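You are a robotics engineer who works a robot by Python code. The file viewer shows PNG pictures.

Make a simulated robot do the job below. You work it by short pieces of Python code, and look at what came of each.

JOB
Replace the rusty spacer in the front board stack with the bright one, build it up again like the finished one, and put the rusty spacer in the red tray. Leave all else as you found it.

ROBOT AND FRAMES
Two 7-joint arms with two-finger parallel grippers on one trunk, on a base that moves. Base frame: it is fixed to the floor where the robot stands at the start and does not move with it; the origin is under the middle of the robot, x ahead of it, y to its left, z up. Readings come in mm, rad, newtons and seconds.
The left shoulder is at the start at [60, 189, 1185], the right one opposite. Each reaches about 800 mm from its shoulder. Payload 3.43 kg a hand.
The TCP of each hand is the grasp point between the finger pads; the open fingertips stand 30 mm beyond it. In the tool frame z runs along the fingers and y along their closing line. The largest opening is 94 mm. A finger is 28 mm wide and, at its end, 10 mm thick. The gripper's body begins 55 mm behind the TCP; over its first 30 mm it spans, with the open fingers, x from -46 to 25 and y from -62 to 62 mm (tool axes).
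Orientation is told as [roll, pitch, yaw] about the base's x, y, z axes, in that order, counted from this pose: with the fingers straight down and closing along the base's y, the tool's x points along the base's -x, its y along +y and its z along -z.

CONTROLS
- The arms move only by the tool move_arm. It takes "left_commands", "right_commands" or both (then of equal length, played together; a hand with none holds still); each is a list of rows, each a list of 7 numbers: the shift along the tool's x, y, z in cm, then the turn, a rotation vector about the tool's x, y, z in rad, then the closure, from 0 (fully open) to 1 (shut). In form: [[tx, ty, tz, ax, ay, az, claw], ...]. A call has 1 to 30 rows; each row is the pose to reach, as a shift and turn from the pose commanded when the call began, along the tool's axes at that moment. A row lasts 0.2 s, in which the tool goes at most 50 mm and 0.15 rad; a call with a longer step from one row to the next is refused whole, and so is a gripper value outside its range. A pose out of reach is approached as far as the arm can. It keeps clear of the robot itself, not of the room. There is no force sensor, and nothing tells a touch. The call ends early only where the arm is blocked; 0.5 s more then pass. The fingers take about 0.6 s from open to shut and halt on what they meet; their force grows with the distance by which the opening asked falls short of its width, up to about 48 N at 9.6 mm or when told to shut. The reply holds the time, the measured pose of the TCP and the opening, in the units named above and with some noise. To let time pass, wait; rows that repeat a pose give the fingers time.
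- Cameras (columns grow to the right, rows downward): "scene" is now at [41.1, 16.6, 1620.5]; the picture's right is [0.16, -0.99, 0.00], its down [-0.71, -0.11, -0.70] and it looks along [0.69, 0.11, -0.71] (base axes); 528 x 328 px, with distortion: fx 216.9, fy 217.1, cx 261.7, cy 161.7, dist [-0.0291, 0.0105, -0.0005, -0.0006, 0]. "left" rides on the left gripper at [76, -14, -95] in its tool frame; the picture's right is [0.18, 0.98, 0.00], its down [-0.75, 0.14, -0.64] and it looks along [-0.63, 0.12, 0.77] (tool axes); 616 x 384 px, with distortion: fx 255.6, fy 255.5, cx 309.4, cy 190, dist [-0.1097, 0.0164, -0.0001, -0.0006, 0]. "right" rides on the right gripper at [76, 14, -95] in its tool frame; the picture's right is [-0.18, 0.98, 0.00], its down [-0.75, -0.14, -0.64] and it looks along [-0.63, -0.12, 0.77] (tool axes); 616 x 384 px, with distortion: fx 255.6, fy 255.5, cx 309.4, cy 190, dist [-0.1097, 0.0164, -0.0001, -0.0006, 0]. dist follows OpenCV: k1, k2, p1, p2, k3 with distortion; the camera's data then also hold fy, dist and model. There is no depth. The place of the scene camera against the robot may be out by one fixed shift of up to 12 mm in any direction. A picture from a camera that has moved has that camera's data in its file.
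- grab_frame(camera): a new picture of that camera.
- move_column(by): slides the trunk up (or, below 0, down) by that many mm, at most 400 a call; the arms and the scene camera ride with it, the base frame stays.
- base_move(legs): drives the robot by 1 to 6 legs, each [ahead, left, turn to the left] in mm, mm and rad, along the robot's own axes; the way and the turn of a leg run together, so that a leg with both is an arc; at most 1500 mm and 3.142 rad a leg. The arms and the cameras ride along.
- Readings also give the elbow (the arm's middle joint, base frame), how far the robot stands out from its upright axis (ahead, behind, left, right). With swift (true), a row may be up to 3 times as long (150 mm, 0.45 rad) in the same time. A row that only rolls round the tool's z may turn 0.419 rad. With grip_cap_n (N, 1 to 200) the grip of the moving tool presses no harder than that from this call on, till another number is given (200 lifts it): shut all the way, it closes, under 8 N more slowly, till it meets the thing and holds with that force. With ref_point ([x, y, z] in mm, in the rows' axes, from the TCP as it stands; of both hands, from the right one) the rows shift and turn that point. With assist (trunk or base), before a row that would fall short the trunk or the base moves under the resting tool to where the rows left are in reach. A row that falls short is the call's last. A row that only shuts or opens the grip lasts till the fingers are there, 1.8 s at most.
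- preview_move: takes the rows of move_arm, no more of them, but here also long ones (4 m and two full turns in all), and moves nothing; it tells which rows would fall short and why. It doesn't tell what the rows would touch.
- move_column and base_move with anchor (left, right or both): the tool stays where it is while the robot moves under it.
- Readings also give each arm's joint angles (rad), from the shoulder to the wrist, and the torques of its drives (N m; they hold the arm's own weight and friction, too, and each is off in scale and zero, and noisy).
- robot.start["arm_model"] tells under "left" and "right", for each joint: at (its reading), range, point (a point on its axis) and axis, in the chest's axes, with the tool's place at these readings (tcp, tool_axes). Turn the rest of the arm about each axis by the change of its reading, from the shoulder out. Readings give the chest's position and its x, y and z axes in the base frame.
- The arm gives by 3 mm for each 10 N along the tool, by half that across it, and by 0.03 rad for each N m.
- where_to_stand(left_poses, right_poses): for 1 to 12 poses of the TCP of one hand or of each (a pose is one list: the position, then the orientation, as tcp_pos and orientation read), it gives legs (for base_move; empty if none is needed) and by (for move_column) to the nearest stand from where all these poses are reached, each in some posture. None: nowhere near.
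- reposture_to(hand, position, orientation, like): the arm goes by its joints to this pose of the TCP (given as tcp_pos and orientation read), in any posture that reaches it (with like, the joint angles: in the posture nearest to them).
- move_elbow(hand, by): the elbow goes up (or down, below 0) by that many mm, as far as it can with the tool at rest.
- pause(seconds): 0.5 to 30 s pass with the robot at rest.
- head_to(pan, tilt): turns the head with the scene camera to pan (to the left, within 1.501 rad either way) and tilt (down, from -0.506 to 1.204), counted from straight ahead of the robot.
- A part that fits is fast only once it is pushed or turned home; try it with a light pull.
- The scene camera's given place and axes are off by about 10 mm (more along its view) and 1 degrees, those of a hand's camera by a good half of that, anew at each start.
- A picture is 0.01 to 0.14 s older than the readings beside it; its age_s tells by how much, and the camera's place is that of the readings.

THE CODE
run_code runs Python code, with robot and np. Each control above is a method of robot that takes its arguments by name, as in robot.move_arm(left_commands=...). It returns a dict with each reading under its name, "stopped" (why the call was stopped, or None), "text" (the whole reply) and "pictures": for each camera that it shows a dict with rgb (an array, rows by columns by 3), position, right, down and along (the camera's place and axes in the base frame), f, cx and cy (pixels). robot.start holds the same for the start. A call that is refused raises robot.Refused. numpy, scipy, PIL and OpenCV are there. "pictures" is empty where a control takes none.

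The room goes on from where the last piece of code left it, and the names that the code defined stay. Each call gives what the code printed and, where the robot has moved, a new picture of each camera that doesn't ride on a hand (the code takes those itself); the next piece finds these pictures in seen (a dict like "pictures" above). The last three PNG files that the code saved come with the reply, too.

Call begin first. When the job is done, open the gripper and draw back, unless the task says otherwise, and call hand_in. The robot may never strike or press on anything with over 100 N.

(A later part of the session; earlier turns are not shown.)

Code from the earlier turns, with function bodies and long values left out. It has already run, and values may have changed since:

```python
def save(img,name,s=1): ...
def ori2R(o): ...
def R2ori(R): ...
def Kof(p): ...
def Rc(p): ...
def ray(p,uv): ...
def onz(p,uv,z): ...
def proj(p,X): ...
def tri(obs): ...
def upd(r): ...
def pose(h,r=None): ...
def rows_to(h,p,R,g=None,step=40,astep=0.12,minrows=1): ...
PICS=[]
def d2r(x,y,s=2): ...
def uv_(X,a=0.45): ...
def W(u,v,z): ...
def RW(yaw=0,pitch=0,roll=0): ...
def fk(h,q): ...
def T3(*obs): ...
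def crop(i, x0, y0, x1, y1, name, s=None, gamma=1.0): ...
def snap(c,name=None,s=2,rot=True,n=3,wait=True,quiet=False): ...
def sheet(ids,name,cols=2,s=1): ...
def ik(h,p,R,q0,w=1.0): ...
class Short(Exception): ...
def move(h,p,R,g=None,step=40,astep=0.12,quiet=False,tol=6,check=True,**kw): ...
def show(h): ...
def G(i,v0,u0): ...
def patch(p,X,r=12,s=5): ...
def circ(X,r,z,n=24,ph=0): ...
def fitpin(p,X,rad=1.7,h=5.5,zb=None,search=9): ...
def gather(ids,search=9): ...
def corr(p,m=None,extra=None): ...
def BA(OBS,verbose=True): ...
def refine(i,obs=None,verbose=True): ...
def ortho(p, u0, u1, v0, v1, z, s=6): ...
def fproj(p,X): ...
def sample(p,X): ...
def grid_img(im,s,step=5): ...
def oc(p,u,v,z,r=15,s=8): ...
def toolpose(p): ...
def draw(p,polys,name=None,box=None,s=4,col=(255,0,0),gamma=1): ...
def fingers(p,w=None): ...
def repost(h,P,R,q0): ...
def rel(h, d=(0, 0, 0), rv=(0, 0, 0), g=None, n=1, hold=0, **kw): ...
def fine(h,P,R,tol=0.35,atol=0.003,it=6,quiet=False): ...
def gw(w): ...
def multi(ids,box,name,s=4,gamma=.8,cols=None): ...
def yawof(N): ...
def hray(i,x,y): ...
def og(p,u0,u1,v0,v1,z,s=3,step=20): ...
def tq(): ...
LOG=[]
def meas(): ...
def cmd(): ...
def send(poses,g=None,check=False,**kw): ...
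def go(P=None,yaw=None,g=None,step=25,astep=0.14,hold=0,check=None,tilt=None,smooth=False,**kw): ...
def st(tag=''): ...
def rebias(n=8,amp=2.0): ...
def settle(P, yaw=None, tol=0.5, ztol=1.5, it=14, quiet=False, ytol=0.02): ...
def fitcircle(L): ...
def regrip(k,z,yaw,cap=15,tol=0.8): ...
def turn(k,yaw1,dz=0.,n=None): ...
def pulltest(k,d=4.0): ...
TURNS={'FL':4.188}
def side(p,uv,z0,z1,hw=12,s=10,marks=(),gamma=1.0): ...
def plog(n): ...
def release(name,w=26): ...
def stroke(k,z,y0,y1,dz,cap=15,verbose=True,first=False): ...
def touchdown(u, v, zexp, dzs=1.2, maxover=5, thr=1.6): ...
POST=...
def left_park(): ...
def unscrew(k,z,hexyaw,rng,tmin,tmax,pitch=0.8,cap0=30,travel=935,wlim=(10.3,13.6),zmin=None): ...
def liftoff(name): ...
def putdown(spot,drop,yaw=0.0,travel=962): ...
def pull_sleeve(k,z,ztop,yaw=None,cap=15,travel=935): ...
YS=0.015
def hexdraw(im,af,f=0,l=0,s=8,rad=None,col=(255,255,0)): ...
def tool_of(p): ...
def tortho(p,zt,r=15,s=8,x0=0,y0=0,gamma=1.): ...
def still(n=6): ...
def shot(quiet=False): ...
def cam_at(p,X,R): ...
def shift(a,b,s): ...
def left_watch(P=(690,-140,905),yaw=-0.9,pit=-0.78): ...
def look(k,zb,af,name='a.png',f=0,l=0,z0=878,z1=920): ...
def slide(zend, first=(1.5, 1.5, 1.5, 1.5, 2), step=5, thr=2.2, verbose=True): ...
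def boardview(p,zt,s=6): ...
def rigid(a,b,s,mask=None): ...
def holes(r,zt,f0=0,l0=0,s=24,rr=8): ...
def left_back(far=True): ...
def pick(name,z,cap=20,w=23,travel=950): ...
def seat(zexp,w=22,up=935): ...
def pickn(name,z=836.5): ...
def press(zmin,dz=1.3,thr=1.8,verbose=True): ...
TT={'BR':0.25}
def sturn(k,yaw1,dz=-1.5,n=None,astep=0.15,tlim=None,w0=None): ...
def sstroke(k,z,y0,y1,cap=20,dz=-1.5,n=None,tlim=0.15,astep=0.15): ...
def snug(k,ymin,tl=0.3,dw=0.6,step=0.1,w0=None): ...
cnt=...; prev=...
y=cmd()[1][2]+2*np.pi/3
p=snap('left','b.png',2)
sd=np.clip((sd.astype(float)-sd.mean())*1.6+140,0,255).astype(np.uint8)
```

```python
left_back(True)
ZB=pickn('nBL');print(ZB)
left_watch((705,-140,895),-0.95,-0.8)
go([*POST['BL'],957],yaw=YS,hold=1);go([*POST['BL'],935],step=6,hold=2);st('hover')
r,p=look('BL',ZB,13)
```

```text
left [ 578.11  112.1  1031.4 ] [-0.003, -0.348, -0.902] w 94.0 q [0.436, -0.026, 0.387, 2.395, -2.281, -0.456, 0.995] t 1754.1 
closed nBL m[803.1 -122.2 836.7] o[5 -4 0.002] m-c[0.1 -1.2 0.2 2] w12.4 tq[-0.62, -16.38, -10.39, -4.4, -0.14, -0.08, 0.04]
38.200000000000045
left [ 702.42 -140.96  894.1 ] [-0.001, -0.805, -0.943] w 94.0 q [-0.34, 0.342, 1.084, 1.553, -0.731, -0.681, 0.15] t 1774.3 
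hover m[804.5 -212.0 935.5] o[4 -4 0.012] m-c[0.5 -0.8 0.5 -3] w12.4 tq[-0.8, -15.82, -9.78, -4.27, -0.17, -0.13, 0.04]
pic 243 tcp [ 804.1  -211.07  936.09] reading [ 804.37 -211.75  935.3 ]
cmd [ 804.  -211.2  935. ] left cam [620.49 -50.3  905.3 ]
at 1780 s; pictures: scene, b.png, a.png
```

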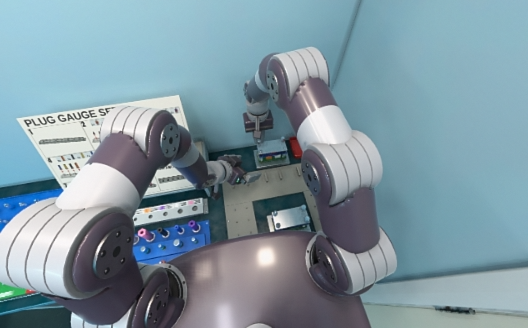

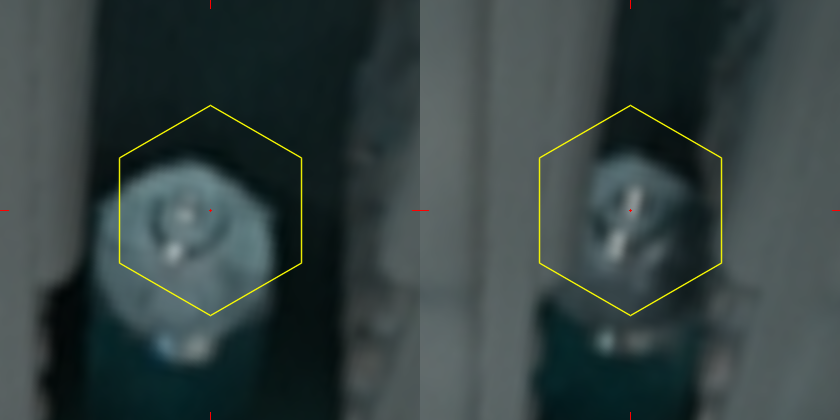

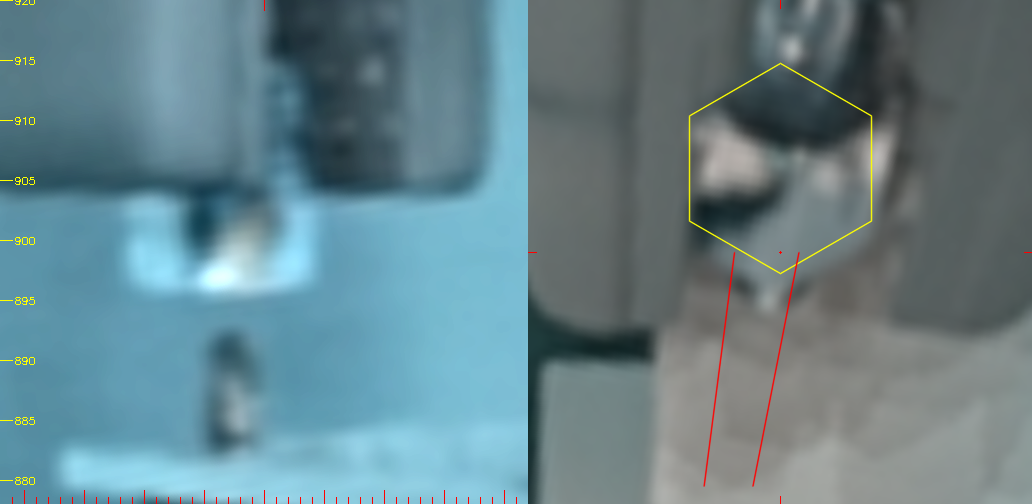

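```python
go([POST['BL'][0]-0.3,POST['BL'][1]-0.9,934],hold=2)
z=press(919);print(z)
r,p=look('BL',ZB,13)
```

```text
932.7 m[803.9 -212.3 933.4] o[0 -1 0.013] m-c[0.2 -0.2 0.7 -2] w12.4 tq[-0.63, -14.98, -10.42, -4.74, 0.03, 0.05, -0.02]
  931.4 m[805.1 -212.9 931.7] o[2 1 0.012] m-c[1.4 -0.8 0.3 -3] w12.4 tq[-0.55, -15.04, -10.12, -4.57, 0.02, 0.02, -0.04]
  930.1 m[804.5 -212.8 929.4] o[-0 -2 0.012] m-c[0.8 -0.7 -0.7 -3] w12.4 tq[-0.69, -14.99, -10.13, -4.64, 0.01, 0.04, -0.03]
  928.8 m[804.1 -211.9 927.7] o[2 -2 0.012] m-c[0.4 0.2 -1.1 -3] w12.4 tq[-0.85, -15.05, -9.74, -4.35, -0.09, -0.09, -0.02]
  927.5 m[805.6 -212.6 926.8] o[2 -2 0.012] m-c[1.9 -0.5 -0.7 -3] w12.4 tq[-0.71, -15.74, -9.8, -4.7, -0.18, -0.2, 0.01]
  926.2 m[804.7 -212.7 926.1] o[-0 -2 0.012] m-c[1.0 -0.6 -0.1 -3] w12.4 tq[-0.51, -16.02, -10.75, -5.03, -0.25, -0.14, 0.02]
  924.9 m[804.6 -212.6 926.1] o[-0 -2 0.012] m-c[0.9 -0.5 1.2 -3] w12.4 tq[-1.3, -13.27, -8.28, -3.66, 0.13, 0.26, -0.01]
  923.6 m[804.6 -212.7 926.1] o[-0 -4 0.012] m-c[0.9 -0.6 2.5 -3] w12.4 tq[-1.43, -12.39, -7.65, -3.1, 0.17, 0.37, 0.02]
926.1
pic 245 tcp [ 805.08 -210.95  924.93] reading [ 804.61 -212.65  926.1 ]
cmd [ 803.7 -212.1  923.6] left cam [620.45 -50.39 905.3 ]
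at 1787 s; pictures: scene, a.png
```

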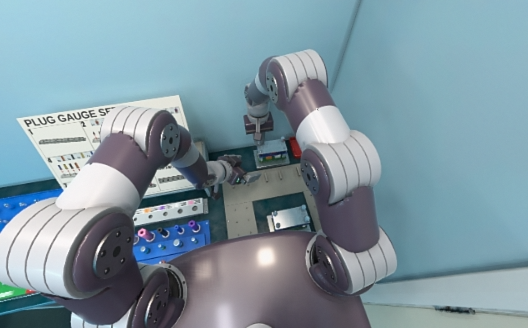

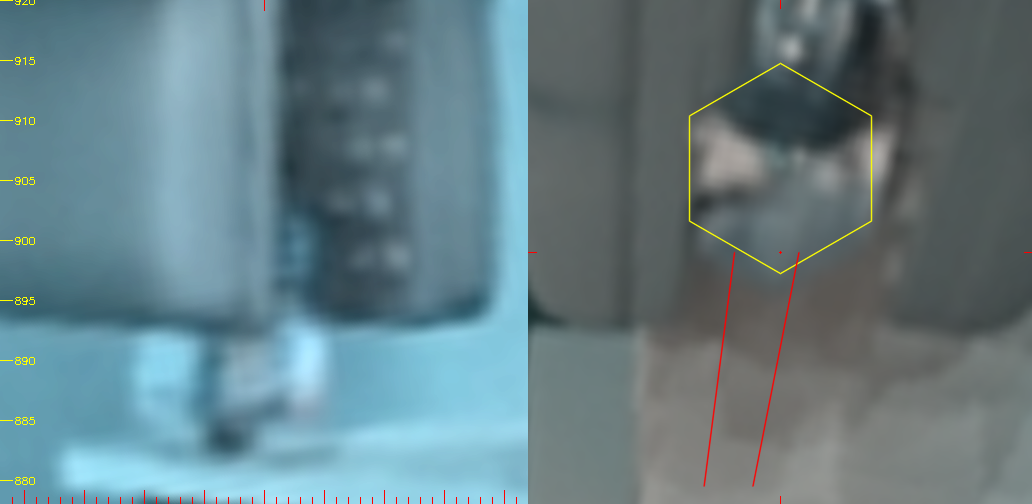

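```python
def screw(k,rng,t_fast=3.3):
    y0=cmd()[1][2];out=sturn(k,YS-rng,dz=-2.0,n=3);TT[k]=(y0-out[-1][0])/(2*np.pi);tested=False
    while TT[k]<5.2:
        T=TT[k];end=T+2*rng/(2*np.pi);fine=end>3.8
        w0,out,done=sstroke(k,923.8-0.8*T,YS+rng,YS-rng,n=int(np.ceil(2*rng/(0.3 if fine else 0.8))),dz=-0.5 if fine else (-1.5 if T<1.5 else -1.0),cap=25 if T>1.5 else 20,tlim=0.2)
        if not 12<w0<13.4: raise Short(f'odd grip {w0}')
        if done: return True
        if not tested and TT[k]>1.4:
            tested=True
            if pulltest(k): raise Short('nut not caught')
    raise Short('no torque rise')
def finish(k,rng):
    w0=None
    for i in range(3):
        if cmd()[1][2]>YS-rng+0.5 and snug(k,YS-rng,tl=0.36,dw=0.45): return True
        y=cmd()[1][2];y+=np.floor((YS+1.0-y)/(np.pi/3))*np.pi/3
        regrip(k,920.8,y,cap=25);st('regrip')
    return False
left_back(False)
screw('BL',np.pi/2);st()
```

```text
BL (-0.51, 926.0, 12.4, 0.0, -14.06) (-1.03, 924.9, 12.4, 0.03, -14.5) (-1.56, 924.8, 12.4, 0.01, -11.63)
BL (0.8, 922.3, 12.4, 0.03, -12.33) (0.02, 923.0, 12.4, 0.03, -14.27) (-0.77, 921.7, 12.4, 0.07, -15.37) (-1.56, 922.3, 12.4, 0.01, -14.48)
   w0 12.4 z0 921.4 turns 0.75 post [ 804.35 -211.57]
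BL (0.8, 924.7, 12.9, -0.02, -15.41) (0.01, 924.6, 12.9, 0.03, -14.62) (-0.78, 924.0, 12.9, -0.02, -15.11) (-1.56, 923.9, 12.9, -0.03, -13.26)
   w0 12.9 z0 924.8 turns 1.25 post [ 804.34 -212.05]
BL (0.8, 922.5, 12.8, 0.01, -13.77) (0.01, 922.3, 12.8, 0.02, -14.08) (-0.78, 922.2, 12.8, -0.03, -12.82) (-1.56, 922.0, 12.8, 0.02, -12.56)
   w0 12.8 z0 922.6 turns 1.75 post [ 804.27 -212.09]
BL (0.8, 922.7, 12.0, -0.03, -14.87) (0.01, 922.6, 12.0, -0.03, -15.14) (-0.77, 922.5, 12.0, -0.1, -15.63) (-1.56, 922.4, 12.0, 0.04, -15.53)
   w0 12.0 z0 922.8 turns 2.25 post [ 804.1  -212.14]
Traceback (most recent call last):
  File "code128", line 20, in <module>
    screw('BL',np.pi/2);st()
    ~~~~~^^^^^^^^^^^^^^
  File "code128", line 6, in screw
    if not 12<w0<13.4: raise Short(f'odd grip {w0}')
                       ^^^^^^^^^^^^^^^^^^^^^^^^^^^^^
Short: odd grip 12.0
at 1852 s; pictures: scene
```

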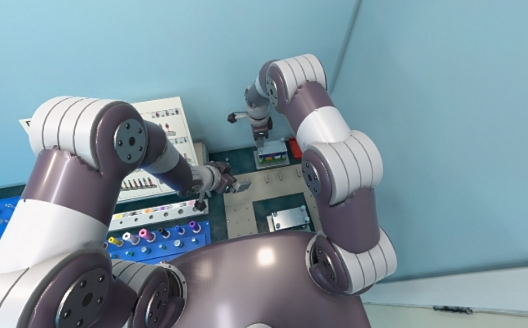

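```python
def screw(k,rng,start=True):
    tested=not start
    if start:
        y0=cmd()[1][2];out=sturn(k,YS-rng,dz=-2.0,n=3);TT[k]=(y0-out[-1][0])/(2*np.pi)
    while TT[k]<5.2:
        T=TT[k];end=T+2*rng/(2*np.pi);fine=end>3.8
        w0,out,done=sstroke(k,923.8-0.8*T,YS+rng,YS-rng,n=int(np.ceil(2*rng/(0.3 if fine else 0.8))),dz=-0.5 if fine else (-1.5 if T<1.5 else -1.0),cap=25 if T>1.5 else 20,tlim=0.2)
        if not 11.5<w0<13.4: raise Short(f'odd grip {w0}')
        if done: return True
        if not tested and TT[k]>1.4:
            tested=True
            if pulltest(k): raise Short('nut not caught')
    raise Short('no torque rise')
screw('BL',np.pi/2,start=False);st()
```

```text
BL (0.8, 921.9, 12.2, -0.04, -15.25) (0.01, 921.7, 12.2, 0.0, -15.78) (-0.77, 921.6, 12.2, 0.02, -15.31) (-1.56, 921.5, 12.2, 0.03, -14.33)
   w0 12.2 z0 922.0 turns 2.75 post [ 803.97 -211.83]
BL (0.8, 922.1, 12.6, -0.01, -16.87) (0.01, 921.1, 12.6, 0.04, -16.51) (-0.78, 921.0, 12.6, 0.03, -15.89) (-1.56, 920.9, 12.6, 0.02, -17.54)
   w0 12.6 z0 922.2 turns 3.25 post [ 804.16 -212.01]
BL (0.8, 920.5, 12.4, 0.06, -14.93) (0.01, 921.4, 12.4, -0.01, -15.44) (-0.77, 921.3, 12.4, 0.04, -16.51) (-1.56, 921.1, 12.4, 0.01, -16.52)
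   w0 12.4 z0 920.6 turns 3.76 post [ 804.1  -212.04]
BL (1.3, 921.1, 12.6, 0.06, -13.79) (1.01, 921.0, 12.6, 0.05, -13.27) (0.73, 921.0, 12.6, 0.09, -14.77) (0.44, 921.0, 12.6, 0.04, -14.98) (0.16, 921.0, 12.6, 0.12, -14.68) (-0.12, 921.7, 12.6, 0.11, -14.97) (-0.41, 921.7, 12.6, 0.13, -16.43) (-0.69, 921.7, 12.6, 0.12, -17.06) (-0.98, 921.6, 12.6, 0.17, -16.46) (-1.27, 921.1, 12.7, 0.19, -16.88) (-1.55, 921.2, 12.7, 0.22, -17.31)
   w0 12.6 z0 921.1 turns 4.25 post [ 804.2 -212.1]
 m[804.8 -212.9 921.2] o[1 -1 -1.548] m-c[0.3 -0.4 0.6 8] w12.7 tq[-0.97, -17.31, -11.03, -5.16, 0.06, -0.37, 0.22]
at 1908 s; pictures: scene
```

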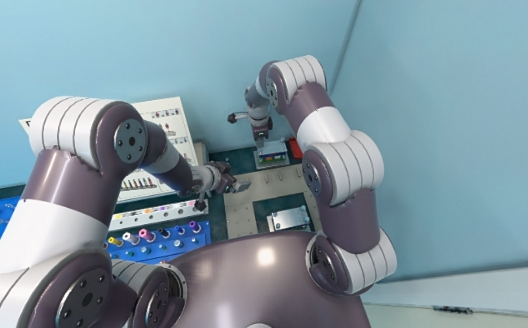

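```python
print(finish('BL',np.pi/2),TT)
def leave(k):
    go(g=gw(23),hold=1);go([*POST[k],921],hold=1);go([*POST[k],955],step=12,hold=1);go(yaw=YS,hold=1);st('left '+k)
leave('BL')
left_back(True)
ZB=pickn('nFL');print(ZB)
left_watch((690,-135,895),-0.95,-0.8)
go([*POST['FL'],957],yaw=YS,hold=1);go([*POST['FL'],935],step=6,hold=2);st('hover')
r,p=look('FL',ZB,13)
```

```text
regrip m[804.9 -211.3 920.9] o[6 -3 0.536] m-c[1.1 0.7 0.3 -3] w12.4 tq[0.16, -15.46, -9.8, -4.13, -0.41, 0.09, 0.06]
  y 0.44 m 0.447 z 920.9 w 12.4 t7 0.26
  y 0.34 m 0.342 z 920.9 w 12.4 t7 0.2
  y 0.24 m 0.244 z 920.9 w 12.4 t7 0.25
  y 0.14 m 0.145 z 920.9 w 12.4 t7 0.29
  y 0.04 m 0.050 z 920.9 w 12.4 t7 0.27
  y -0.06 m -0.049 z 920.9 w 12.4 t7 0.27
  y -0.16 m -0.151 z 920.9 w 12.4 t7 0.28
  y -0.26 m -0.257 z 920.9 w 12.4 t7 0.31
  y -0.36 m -0.353 z 920.9 w 12.7 t7 0.27
  y -0.46 m -0.452 z 920.9 w 13.5 t7 0.2
True {'BR': np.float64(4.373126940845883), 'BL': np.float64(4.413584711988592)}
left BL m[804.4 -212.3 955.5] o[0 2 0.012] m-c[0.2 -0.2 0.5 -3] w23.3 tq[-0.51, -15.28, -10.06, -4.33, -0.05, 0.0, -0.02]
left [ 575.57  111.44 1025.9 ] [-0.005, -0.345, -0.898] w 94.0 q [0.433, -0.033, 0.405, 2.396, -2.262, -0.445, 0.981] t 1923.6 
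closed nFL m[804.0 -74.1 838.2] o[0 0 0.002] m-c[1.0 0.9 1.7 2] w12.6 tq[-0.75, -17.37, -10.26, -4.6, -0.06, -0.01, -0.02]
38.200000000000045
left [ 692.59 -135.55  895.6 ] [0.002, -0.803, -0.946] w 94.0 q [-0.339, 0.335, 1.089, 1.59, -0.703, -0.703, 0.11] t 1938.9 
hover m[766.6 -213.1 937.0] o[3 -1 0.013] m-c[1.1 -1.4 2.0 -2] w12.6 tq[-0.66, -14.48, -9.54, -3.93, -0.07, -0.07, 0.01]
pic 249 tcp [ 765.34 -213.07  936.62] reading [ 766.64 -213.07  937.1 ]
cmd [ 765.5 -211.7  935. ] left cam [610.19 -46.1  905.7 ]
at 1943 s; pictures: scene, b.png, a.png
```

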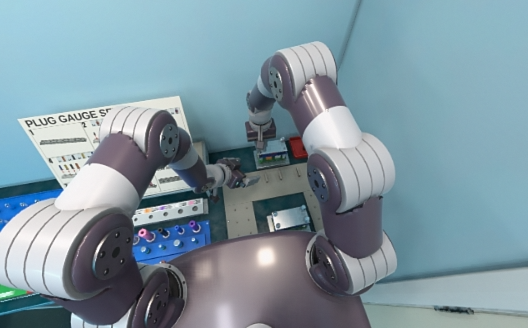

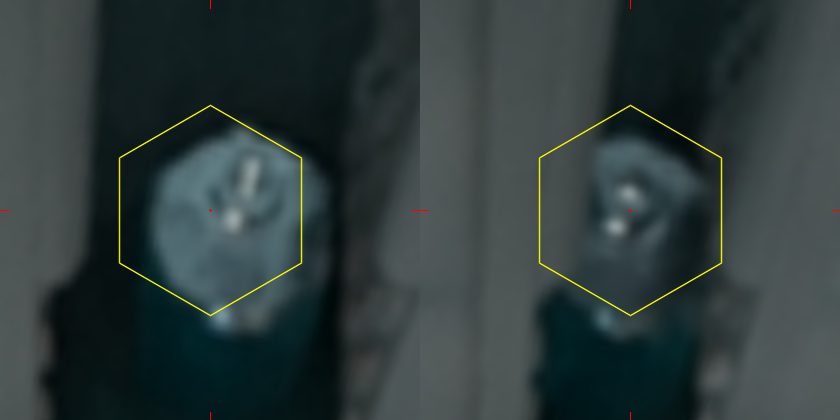

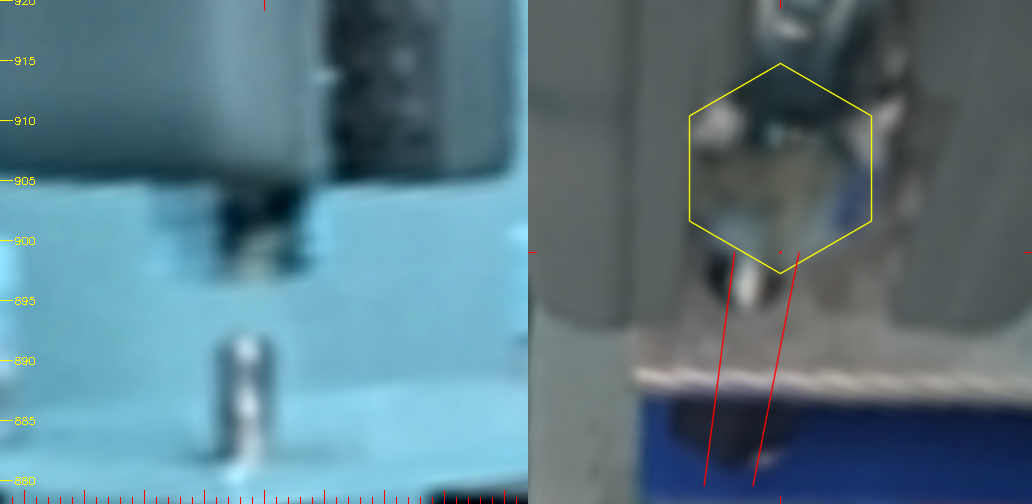

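```python
go([POST['FL'][0]-0.4,POST['FL'][1]+0.3,934],hold=2)
z=press(919);print(z)
r,p=look('FL',ZB,13)
```

```text
932.7 m[764.9 -212.5 932.9] o[3 -1 0.013] m-c[-0.2 -1.1 0.2 -2] w12.6 tq[-0.86, -14.12, -9.61, -4.02, -0.06, -0.1, -0.03]
  931.4 m[765.1 -210.7 931.8] o[2 -1 0.013] m-c[0.0 0.7 0.4 -2] w12.6 tq[-0.52, -14.38, -9.07, -3.84, -0.01, -0.09, 0.0]
  930.1 m[765.1 -210.7 931.4] o[2 -3 0.013] m-c[0.0 0.7 1.3 -2] w12.6 tq[-1.24, -12.11, -8.12, -3.57, 0.08, -0.11, 0.01]
  928.8 m[765.4 -211.8 929.4] o[0 1 0.013] m-c[0.3 -0.4 0.6 -2] w12.6 tq[-1.74, -13.91, -9.79, -4.77, 0.26, -0.4, -0.03]
  927.5 m[765.2 -212.8 928.6] o[2 -1 0.013] m-c[0.1 -1.4 1.1 -2] w12.6 tq[-1.22, -14.44, -9.49, -4.16, 0.0, -0.15, 0.02]
  926.2 m[764.4 -211.2 926.7] o[2 1 0.013] m-c[-0.7 0.2 0.5 -2] w12.7 tq[-1.31, -15.28, -10.57, -4.65, -0.03, -0.29, 0.03]
  924.9 m[764.3 -211.2 926.7] o[2 -1 0.013] m-c[-0.8 0.2 1.8 -2] w12.6 tq[-0.99, -13.01, -9.03, -4.14, 0.11, -0.05, -0.06]
  923.6 m[764.3 -211.2 926.7] o[2 -1 0.013] m-c[-0.8 0.2 3.1 -2] w12.6 tq[-0.99, -11.7, -8.38, -3.56, 0.02, -0.08, -0.04]
926.7
pic 251 tcp [ 763.67 -210.91  925.25] reading [ 764.33 -211.18  926.7 ]
cmd [ 765.1 -211.4  923.6] left cam [609.97 -46.11 905.8 ]
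at 1949 s; pictures: scene, a.png
```

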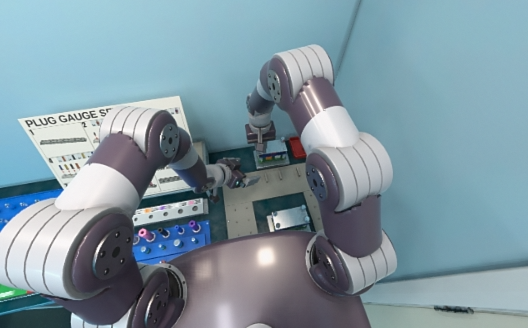

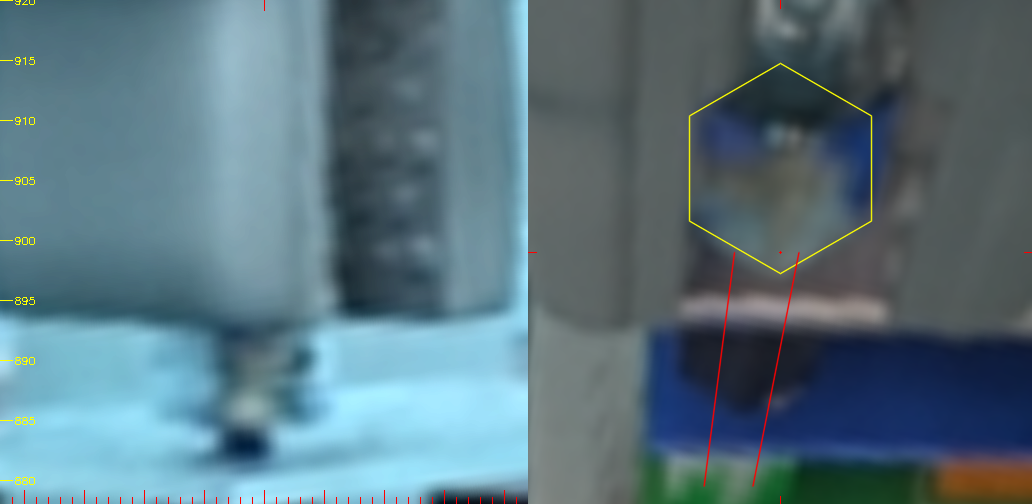

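```python
left_back(True)
screw('FL',np.pi/2);st()
```

```text
left [ 576.58  106.18 1028.2 ] [-0.002, -0.355, -0.906] w 94.0 q [0.415, 0.005, 0.309, 2.447, -2.251, -0.449, 0.981] t 1952.6 
FL (-0.51, 926.5, 12.6, 0.04, -13.31) (-1.04, 925.4, 12.6, -0.01, -13.0) (-1.55, 925.3, 12.6, 0.0, -11.8)
FL (0.8, 924.4, 12.3, 0.03, -13.71) (0.02, 925.1, 12.3, -0.04, -12.68) (-0.78, 925.0, 12.3, 0.0, -12.2) (-1.56, 923.6, 12.3, 0.02, -13.94)
   w0 12.3 z0 924.5 turns 0.75 post [ 765.32 -211.54]
FL (0.8, 924.1, 12.9, -0.01, -12.66) (0.01, 924.1, 12.9, -0.02, -13.71) (-0.77, 924.1, 12.9, 0.01, -13.74) (-1.56, 924.0, 12.9, 0.01, -14.08)
   w0 12.9 z0 922.9 turns 1.25 post [ 765.41 -211.44]
FL (0.8, 921.5, 12.6, -0.04, -11.31) (0.01, 920.8, 12.6, -0.03, -11.49) (-0.78, 920.7, 12.6, 0.05, -11.78) (-1.55, 920.5, 12.6, 0.02, -11.69)
   w0 12.6 z0 921.6 turns 1.75 post [ 765.28 -211.55]
FL (0.8, 923.0, 12.4, -0.02, -13.87) (0.02, 922.9, 12.4, -0.06, -14.03) (-0.78, 922.8, 12.4, 0.04, -13.89) (-1.56, 922.8, 12.4, 0.03, -13.96)
   w0 12.4 z0 922.9 turns 2.25 post [ 765.24 -211.66]
FL (0.8, 922.4, 12.3, 0.04, -13.14) (0.01, 922.2, 12.3, 0.04, -13.38) (-0.77, 922.1, 12.3, -0.04, -12.33) (-1.55, 922.0, 12.3, 0.0, -11.67)
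   w0 12.4 z0 922.5 turns 2.75 post [ 765.12 -211.76]
FL (0.8, 922.2, 12.6, -0.01, -12.99) (0.02, 922.1, 12.6, -0.02, -14.06) (-0.78, 920.4, 12.6, -0.03, -13.43) (-1.56, 920.3, 12.6, 0.01, -12.78)
   w0 12.7 z0 921.5 turns 3.25 post [ 765.3  -211.72]
FL (0.8, 922.0, 12.5, 0.01, -14.0) (0.01, 921.9, 12.5, 0.01, -14.23) (-0.77, 921.8, 12.5, 0.05, -12.93) (-1.56, 920.3, 12.5, 0.07, -14.31)
   w0 12.5 z0 922.1 turns 3.75 post [ 765.36 -211.82]
FL (1.3, 922.6, 12.5, 0.05, -15.69) (1.01, 922.0, 12.5, 0.09, -14.32) (0.73, 922.0, 12.5, 0.09, -14.42) (0.45, 921.6, 12.5, 0.11, -12.88) (0.16, 921.6, 12.5, 0.12, -13.07) (-0.13, 920.1, 12.6, 0.09, -13.96) (-0.41, 920.0, 12.6, 0.14, -13.33) (-0.69, 921.4, 12.6, 0.16, -13.75) (-0.98, 921.4, 12.6, 0.19, -13.24) (-1.26, 922.3, 12.6, 0.2, -12.71) (-1.55, 922.3, 12.6, 0.22, -14.32)
   w0 12.5 z0 922.6 turns 4.25 post [ 765.07 -211.8 ]
 m[765.6 -211.3 922.3] o[4 7 -1.547] m-c[0.3 0.2 0.5 9] w12.6 tq[1.23, -14.32, -9.53, -4.15, -0.5, -0.22, 0.22]
at 2063 s; pictures: scene
```

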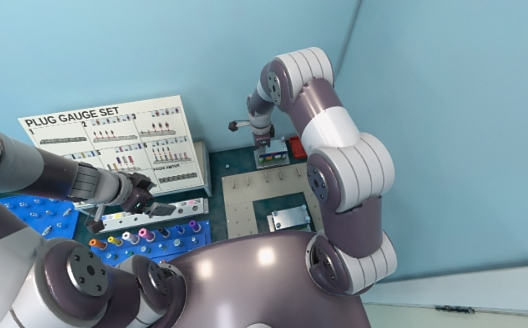

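```python
print(finish('FL',np.pi/2),TT)
leave('FL')
ZB=pickn('nFR');print(ZB)
go([770,-260,962],yaw=YS)
left_watch((690,-175,895),-1.05,-0.8)
go([*POST['FR'],957],yaw=YS,hold=1);go([*POST['FR'],935],step=6,hold=2);st('hover')
r,p=look('FR',ZB,13)
```

```text
regrip m[765.4 -211.5 921.4] o[1 -2 0.541] m-c[0.2 -0.2 0.9 2] w12.4 tq[0.08, -13.21, -9.17, -4.53, -0.15, -0.46, 0.0]
  y 0.44 m 0.446 z 921.4 w 12.4 t7 0.22
  y 0.34 m 0.350 z 921.4 w 12.4 t7 0.24
  y 0.24 m 0.244 z 921.4 w 12.4 t7 0.29
  y 0.14 m 0.149 z 921.4 w 12.4 t7 0.26
  y 0.04 m 0.053 z 921.4 w 12.4 t7 0.28
  y -0.06 m -0.052 z 921.4 w 12.5 t7 0.24
  y -0.16 m -0.152 z 921.4 w 13.2 t7 0.18
True {'BR': np.float64(4.373126940845883), 'BL': np.float64(4.413584711988592), 'FL': np.float64(4.361063580768267)}
left FL m[764.0 -211.9 955.4] o[0 2 0.018] m-c[-1.1 -0.1 0.4 3] w23.0 tq[-0.88, -13.4, -9.84, -4.7, -0.05, 0.06, -0.03]
closed nFR m[771.3 -75.9 837.2] o[6 1 0.003] m-c[1.3 -0.9 0.7 3] w12.5 tq[-0.9, -16.29, -10.14, -4.24, -0.13, -0.05, 0.05]
38.200000000000045
left [ 690.71 -174.84  895.9 ] [0.0, -0.801, -1.05] w 94.0 q [-0.417, 0.389, 1.004, 1.576, -0.771, -0.672, 0.166] t 2095.6 
hover m[769.1 -301.9 935.5] o[4 -1 0.016] m-c[2.3 1.7 0.5 1] w12.5 tq[-0.73, -14.29, -9.22, -3.8, -0.07, -0.09, 0.01]
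pic 255 tcp [ 767.24 -302.28  934.29] reading [ 769.06 -301.87  935.6 ]
cmd [ 766.79 -303.54  935.  ] left cam [618.42 -75.73 905.9 ]
at 2099 s; pictures: scene, b.png, a.png
```

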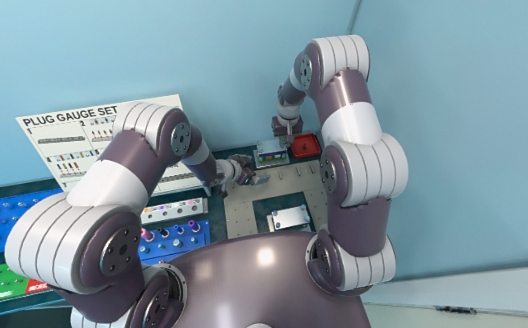

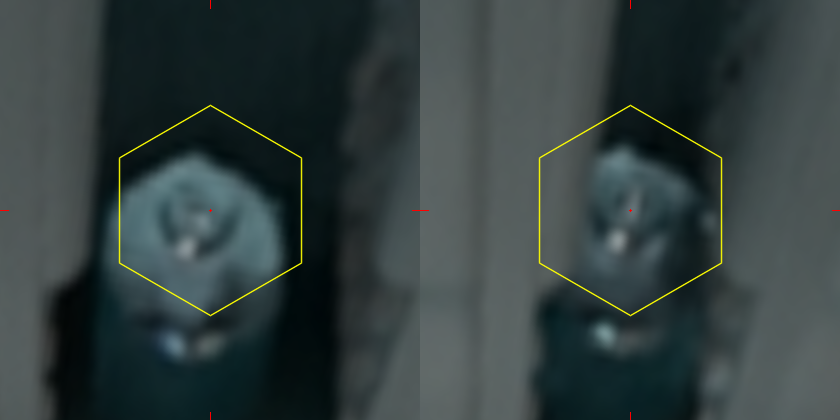

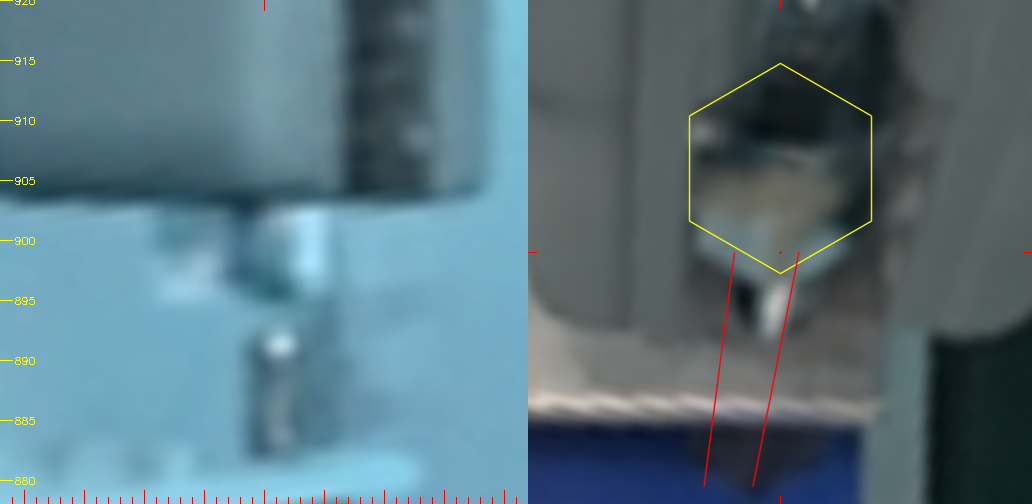

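```python
go([765.4,-304.3,936],hold=1);go([765.4,-304.3,934.5],hold=2);st()
r,p=look('FR',ZB,13)
```

```text
m[766.0 -304.8 933.3] o[4 -1 0.016] m-c[0.6 -0.5 -1.2 1] w12.5 tq[-0.86, -13.75, -9.37, -4.27, -0.05, -0.04, -0.04]
pic 257 tcp [ 767.09 -304.07  933.65] reading [ 765.97 -304.82  933.4 ]
cmd [ 765.4 -304.3  934.5] left cam [618.38 -75.82 905.9 ]
at 2101 s; pictures: scene, a.png
```

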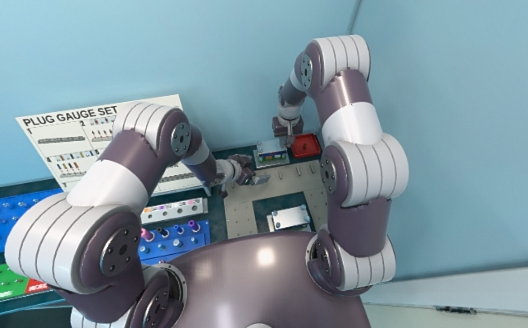

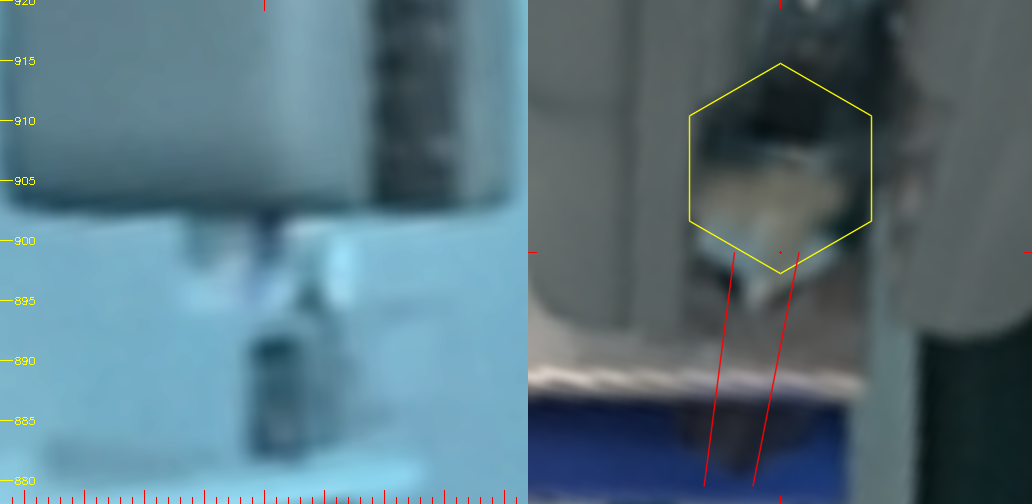

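```python
z=press(919);print(z)
r,p=look('FR',ZB,13)
```

```text
933.2 m[766.0 -304.7 933.2] o[4 -6 0.017] m-c[0.6 -0.4 0.0 2] w12.5 tq[-0.77, -13.78, -9.03, -3.85, -0.03, 0.02, -0.04]
  931.9 m[764.4 -303.2 931.0] o[3 -5 0.017] m-c[-1.0 1.1 -0.9 2] w12.5 tq[-0.62, -13.48, -9.48, -4.29, -0.01, 0.03, -0.07]
  930.6 m[765.5 -304.4 929.6] o[4 2 0.016] m-c[0.1 -0.1 -1.0 1] w12.5 tq[-0.46, -13.28, -9.56, -4.43, -0.03, 0.1, -0.07]
  929.3 m[765.4 -304.4 929.4] o[6 1 0.016] m-c[-0.0 -0.1 0.1 1] w12.5 tq[-0.52, -13.51, -9.06, -4.11, -0.14, -0.1, 0.01]
  928.0 m[765.7 -303.8 927.9] o[6 1 0.016] m-c[0.3 0.5 -0.1 1] w12.5 tq[-0.42, -13.42, -9.17, -3.94, -0.15, 0.02, 0.01]
  926.7 m[766.1 -304.7 925.1] o[6 1 0.016] m-c[0.7 -0.4 -1.6 1] w12.5 tq[-0.39, -13.89, -8.78, -3.61, -0.16, -0.04, -0.05]
  925.4 m[766.1 -303.1 925.7] o[5 3 0.016] m-c[0.7 1.2 0.3 1] w12.6 tq[-0.13, -13.81, -9.09, -4.16, -0.09, -0.03, -0.06]
  924.1 m[766.0 -303.1 925.7] o[7 1 0.015] m-c[0.6 1.2 1.6 0] w12.5 tq[-0.53, -11.56, -7.91, -3.56, -0.16, -0.03, 0.01]
  922.8 m[766.1 -303.1 925.7] o[5 2 0.014] m-c[0.7 1.2 2.9 -1] w12.5 tq[-0.5, -10.0, -7.3, -3.85, -0.11, -0.61, -0.04]
925.7
pic 259 tcp [ 764.65 -303.88  925.45] reading [ 766.13 -303.11  925.7 ]
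cmd [ 765.4 -304.3  922.8] left cam [617.07 -74.86 906.3 ]
at 2107 s; pictures: scene, a.png
```

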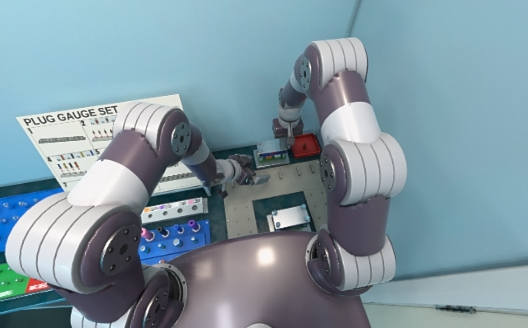

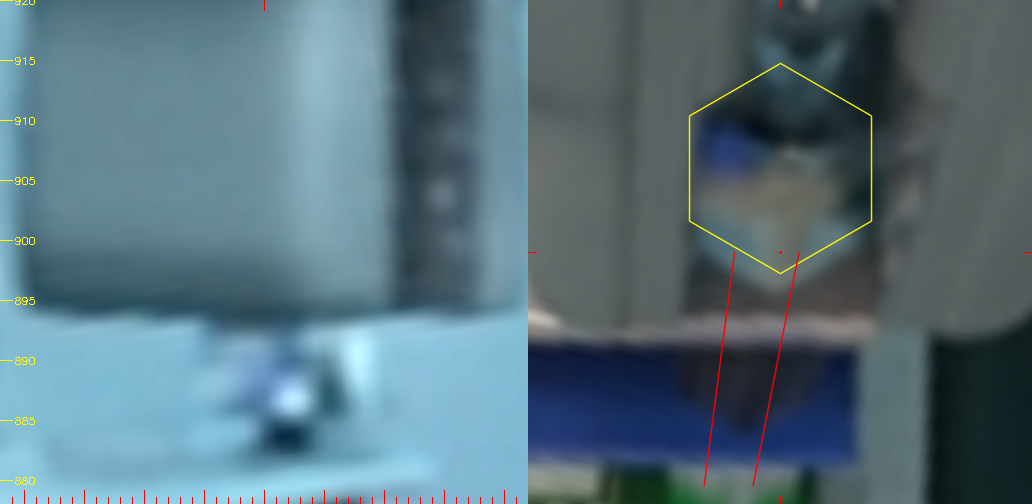

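```python
POST['FR']=np.array([765.9,-303.9])
left_back(False)
screw('FR',np.pi/2);st()
print(finish('FR',np.pi/2),TT)
leave('FR')
```

```text
FR (-0.51, 925.6, 12.5, 0.01, -11.57) (-1.03, 925.4, 12.5, 0.01, -11.75) (-1.55, 925.3, 12.5, 0.01, -12.12)
FR (0.8, 924.1, 12.2, 0.02, -12.18) (0.01, 924.0, 12.2, 0.02, -12.12) (-0.78, 923.4, 12.2, -0.02, -11.28) (-1.56, 924.3, 12.2, 0.04, -11.83)
   w0 12.2 z0 923.9 turns 0.75 post [ 765.99 -303.98]
FR (0.8, 924.5, 12.5, -0.05, -13.48) (0.01, 924.3, 12.5, 0.02, -13.63) (-0.77, 924.2, 12.5, -0.03, -14.32) (-1.56, 924.0, 12.5, 0.02, -14.54)
   w0 12.5 z0 924.6 turns 1.25 post [ 766.19 -303.98]
FR (0.8, 921.1, 12.7, -0.07, -11.17) (0.02, 920.9, 12.7, -0.05, -11.01) (-0.77, 920.8, 12.7, -0.1, -10.81) (-1.55, 922.0, 12.7, -0.03, -11.48)
   w0 12.7 z0 921.2 turns 1.75 post [ 765.79 -303.94]
FR (0.8, 921.7, 12.6, 0.03, -12.58) (0.01, 921.0, 12.7, 0.05, -11.47) (-0.77, 920.9, 12.7, -0.02, -13.17) (-1.56, 922.0, 12.7, 0.04, -13.16)
   w0 12.7 z0 922.0 turns 2.25 post [ 766.3  -304.25]
FR (0.8, 921.6, 12.6, -0.03, -11.63) (0.01, 922.4, 12.6, 0.03, -11.44) (-0.78, 922.3, 12.6, -0.01, -12.97) (-1.56, 921.7, 12.6, 0.02, -13.59)
   w0 12.6 z0 921.8 turns 2.75 post [ 766.52 -304.28]
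FR (0.8, 920.8, 12.4, 0.02, -13.52) (0.01, 921.0, 12.4, 0.0, -12.53) (-0.77, 921.4, 12.4, -0.03, -12.76) (-1.56, 920.4, 12.4, 0.0, -13.78)
   w0 12.4 z0 921.2 turns 3.25 post [ 766.43 -304.28]
FR (0.81, 920.9, 12.3, 0.0, -12.8) (0.02, 920.8, 12.3, 0.04, -12.45) (-0.77, 921.0, 12.3, 0.06, -13.21) (-1.56, 920.8, 12.3, 0.02, -13.05)
   w0 12.3 z0 921.0 turns 3.75 post [ 766.37 -304.48]
FR (1.3, 920.6, 12.4, -0.03, -12.46) (1.01, 920.6, 12.4, 0.01, -12.64) (0.73, 920.6, 12.4, -0.04, -13.05) (0.44, 920.6, 12.4, 0.04, -13.46) (0.16, 920.5, 12.4, 0.08, -13.65) (-0.13, 920.3, 12.5, 0.11, -12.71) (-0.41, 920.2, 12.4, 0.11, -12.36) (-0.7, 920.2, 12.5, 0.16, -12.66) (-0.98, 920.2, 12.4, 0.15, -12.82) (-1.27, 920.2, 12.5, 0.18, -12.43) (-1.55, 920.1, 12.5, 0.2, -11.81)
   w0 12.4 z0 920.7 turns 4.25 post [ 766.23 -304.34]
FR (1.31, 920.8, 12.4, 0.24, -13.26)
   w0 12.4 z0 921.4 turns 4.30 post [ 765.89 -304.55]
 m[765.1 -305.1 920.8] o[-5 0 1.310] m-c[-1.0 -0.3 -0.1 10] w12.4 tq[-0.64, -13.26, -8.19, -2.74, 0.1, 0.51, 0.24]
  y 1.20 m 1.209 z 920.8 w 12.4 t7 0.25
  y 1.10 m 1.111 z 920.8 w 12.4 t7 0.25
  y 1.00 m 1.007 z 920.8 w 12.4 t7 0.21
  y 0.90 m 0.908 z 920.7 w 12.4 t7 0.16
  y 0.80 m 0.812 z 920.8 w 12.5 t7 0.29
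  y 0.70 m 0.712 z 920.7 w 13.3 t7 0.22
True {'BR': np.float64(4.373126940845883), 'BL': np.float64(4.413584711988592), 'FL': np.float64(4.361063580768267), 'FR': np.float64(4.390633984585992)}
left FR m[764.8 -304.4 954.8] o[6 -3 0.011] m-c[-1.0 0.2 -0.2 -4] w22.9 tq[-0.66, -13.34, -9.35, -4.11, -0.01, -0.03, 0.06]
at 2241 s; pictures: scene
```

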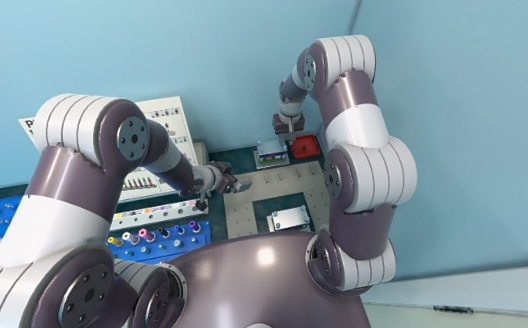

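```python
go([770,-280,990],yaw=YS,hold=1)
left_watch((700,-160,895),-0.95,-0.8)
p=snap('left','b.png',2)
ims=[]
for k in ['BL','FL','BR','FR']:
    sd=side(corr(p),POST[k],805,915,hw=16,s=8);ims.append(sd)
save(np.hstack(ims),'a.png')
for q in PICS:
    if q['cam']=='left': print(q['id'],np.round(uv_(q['position'])),round(q['state'].get('time',0)) if 'state' in q else '',end=' | ')
```

```text
left [ 698.03 -160.39  899.3 ] [-0.003, -0.797, -0.946] w 94.0 q [-0.403, 0.363, 1.047, 1.564, -0.672, -0.661, 0.148] t 2243.2 
pic 261 left [617.17 -69.13 911.3 ]
1 [ 492.  212. 1197.] 0 | 4 [476. -10. 928.] 0 | 12 [ 338.  -97. 1013.] 0 | 19 [ 423.  130. 1128.] 0 | 24 [484.  15. 930.] 0 | 26 [484.  15. 930.] 0 | 27 [484.  15. 930.] 0 | 28 [485.  16. 931.] 0 | 29 [485.  16. 931.] 0 | 30 [484.  16. 931.] 0 | 32 [485.  16. 931.] 0 | 34 [485.  16. 931.] 0 | 36 [484.  15. 931.] 0 | 40 [485.  15. 931.] 0 | 42 [485.  15. 930.] 0 | 43 [485.  14. 930.] 0 | 44 [485.  15. 930.] 0 | 46 [526.  16. 958.] 0 | 51 [588. -50. 940.] 0 | 53 [588. -50. 940.] 0 | 55 [589. -50. 940.] 0 | 57 [588. -50. 940.] 0 | 59 [ 628.   15. 1071.] 0 | 61 [568. -27. 959.] 0 | 63 [568. -27. 959.] 0 | 64 [568. -27. 959.] 0 | 65 [567. -27. 959.] 0 | 71 [565. -15. 955.] 0 | 73 [563. -15. 954.] 0 | 75 [565. -15. 954.] 0 | 76 [565. -15. 954.] 0 | 77 [565. -14. 954.] 0 | 78 [606. -74. 914.] 0 | 79 [ 631. -100.  916.] 0 | 80 [564. -11. 954.] 0 | 120 [622. -95. 908.] 0 | 189 [629. -59. 909.] 0 | 191 [629. -59. 909.] 0 | 192 [630. -60. 909.] 0 | 193 [630. -60. 909.] 0 | 198 [619. -46. 906.] 0 | 200 [619. -46. 906.] 0 | 204 [619. -46. 906.] 0 | 208 [619. -49. 906.] 0 | 210 [619. -49. 906.] 0 | 211 [619. -49. 906.] 0 | 215 [633. -76. 907.] 0 | 217 [633. -76. 907.] 0 | 218 [633. -76. 907.] 0 | 222 [615. -76. 905.] 0 | 223 [615.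 -76. 905.] 0 | 227 [626. -51. 905.] 0 | 228 [626. -51. 905.] 0 | 237 [630. -76. 908.] 0 | 238 [630. -76. 908.] 0 | 240 [628. -77. 907.] 0 | 244 [620. -50. 905.] 0 | 246 [620. -50. 905.] 0 | 250 [610. -46. 906.] 0 | 252 [610. -46. 906.] 0 | 256 [618. -76. 906.] 0 | 258 [618. -76. 906.] 0 | 260 [617. -75. 906.] 0 | 261 [617. -69. 911.] 0 |
at 2244 s; pictures: scene, b.png, a.png
```

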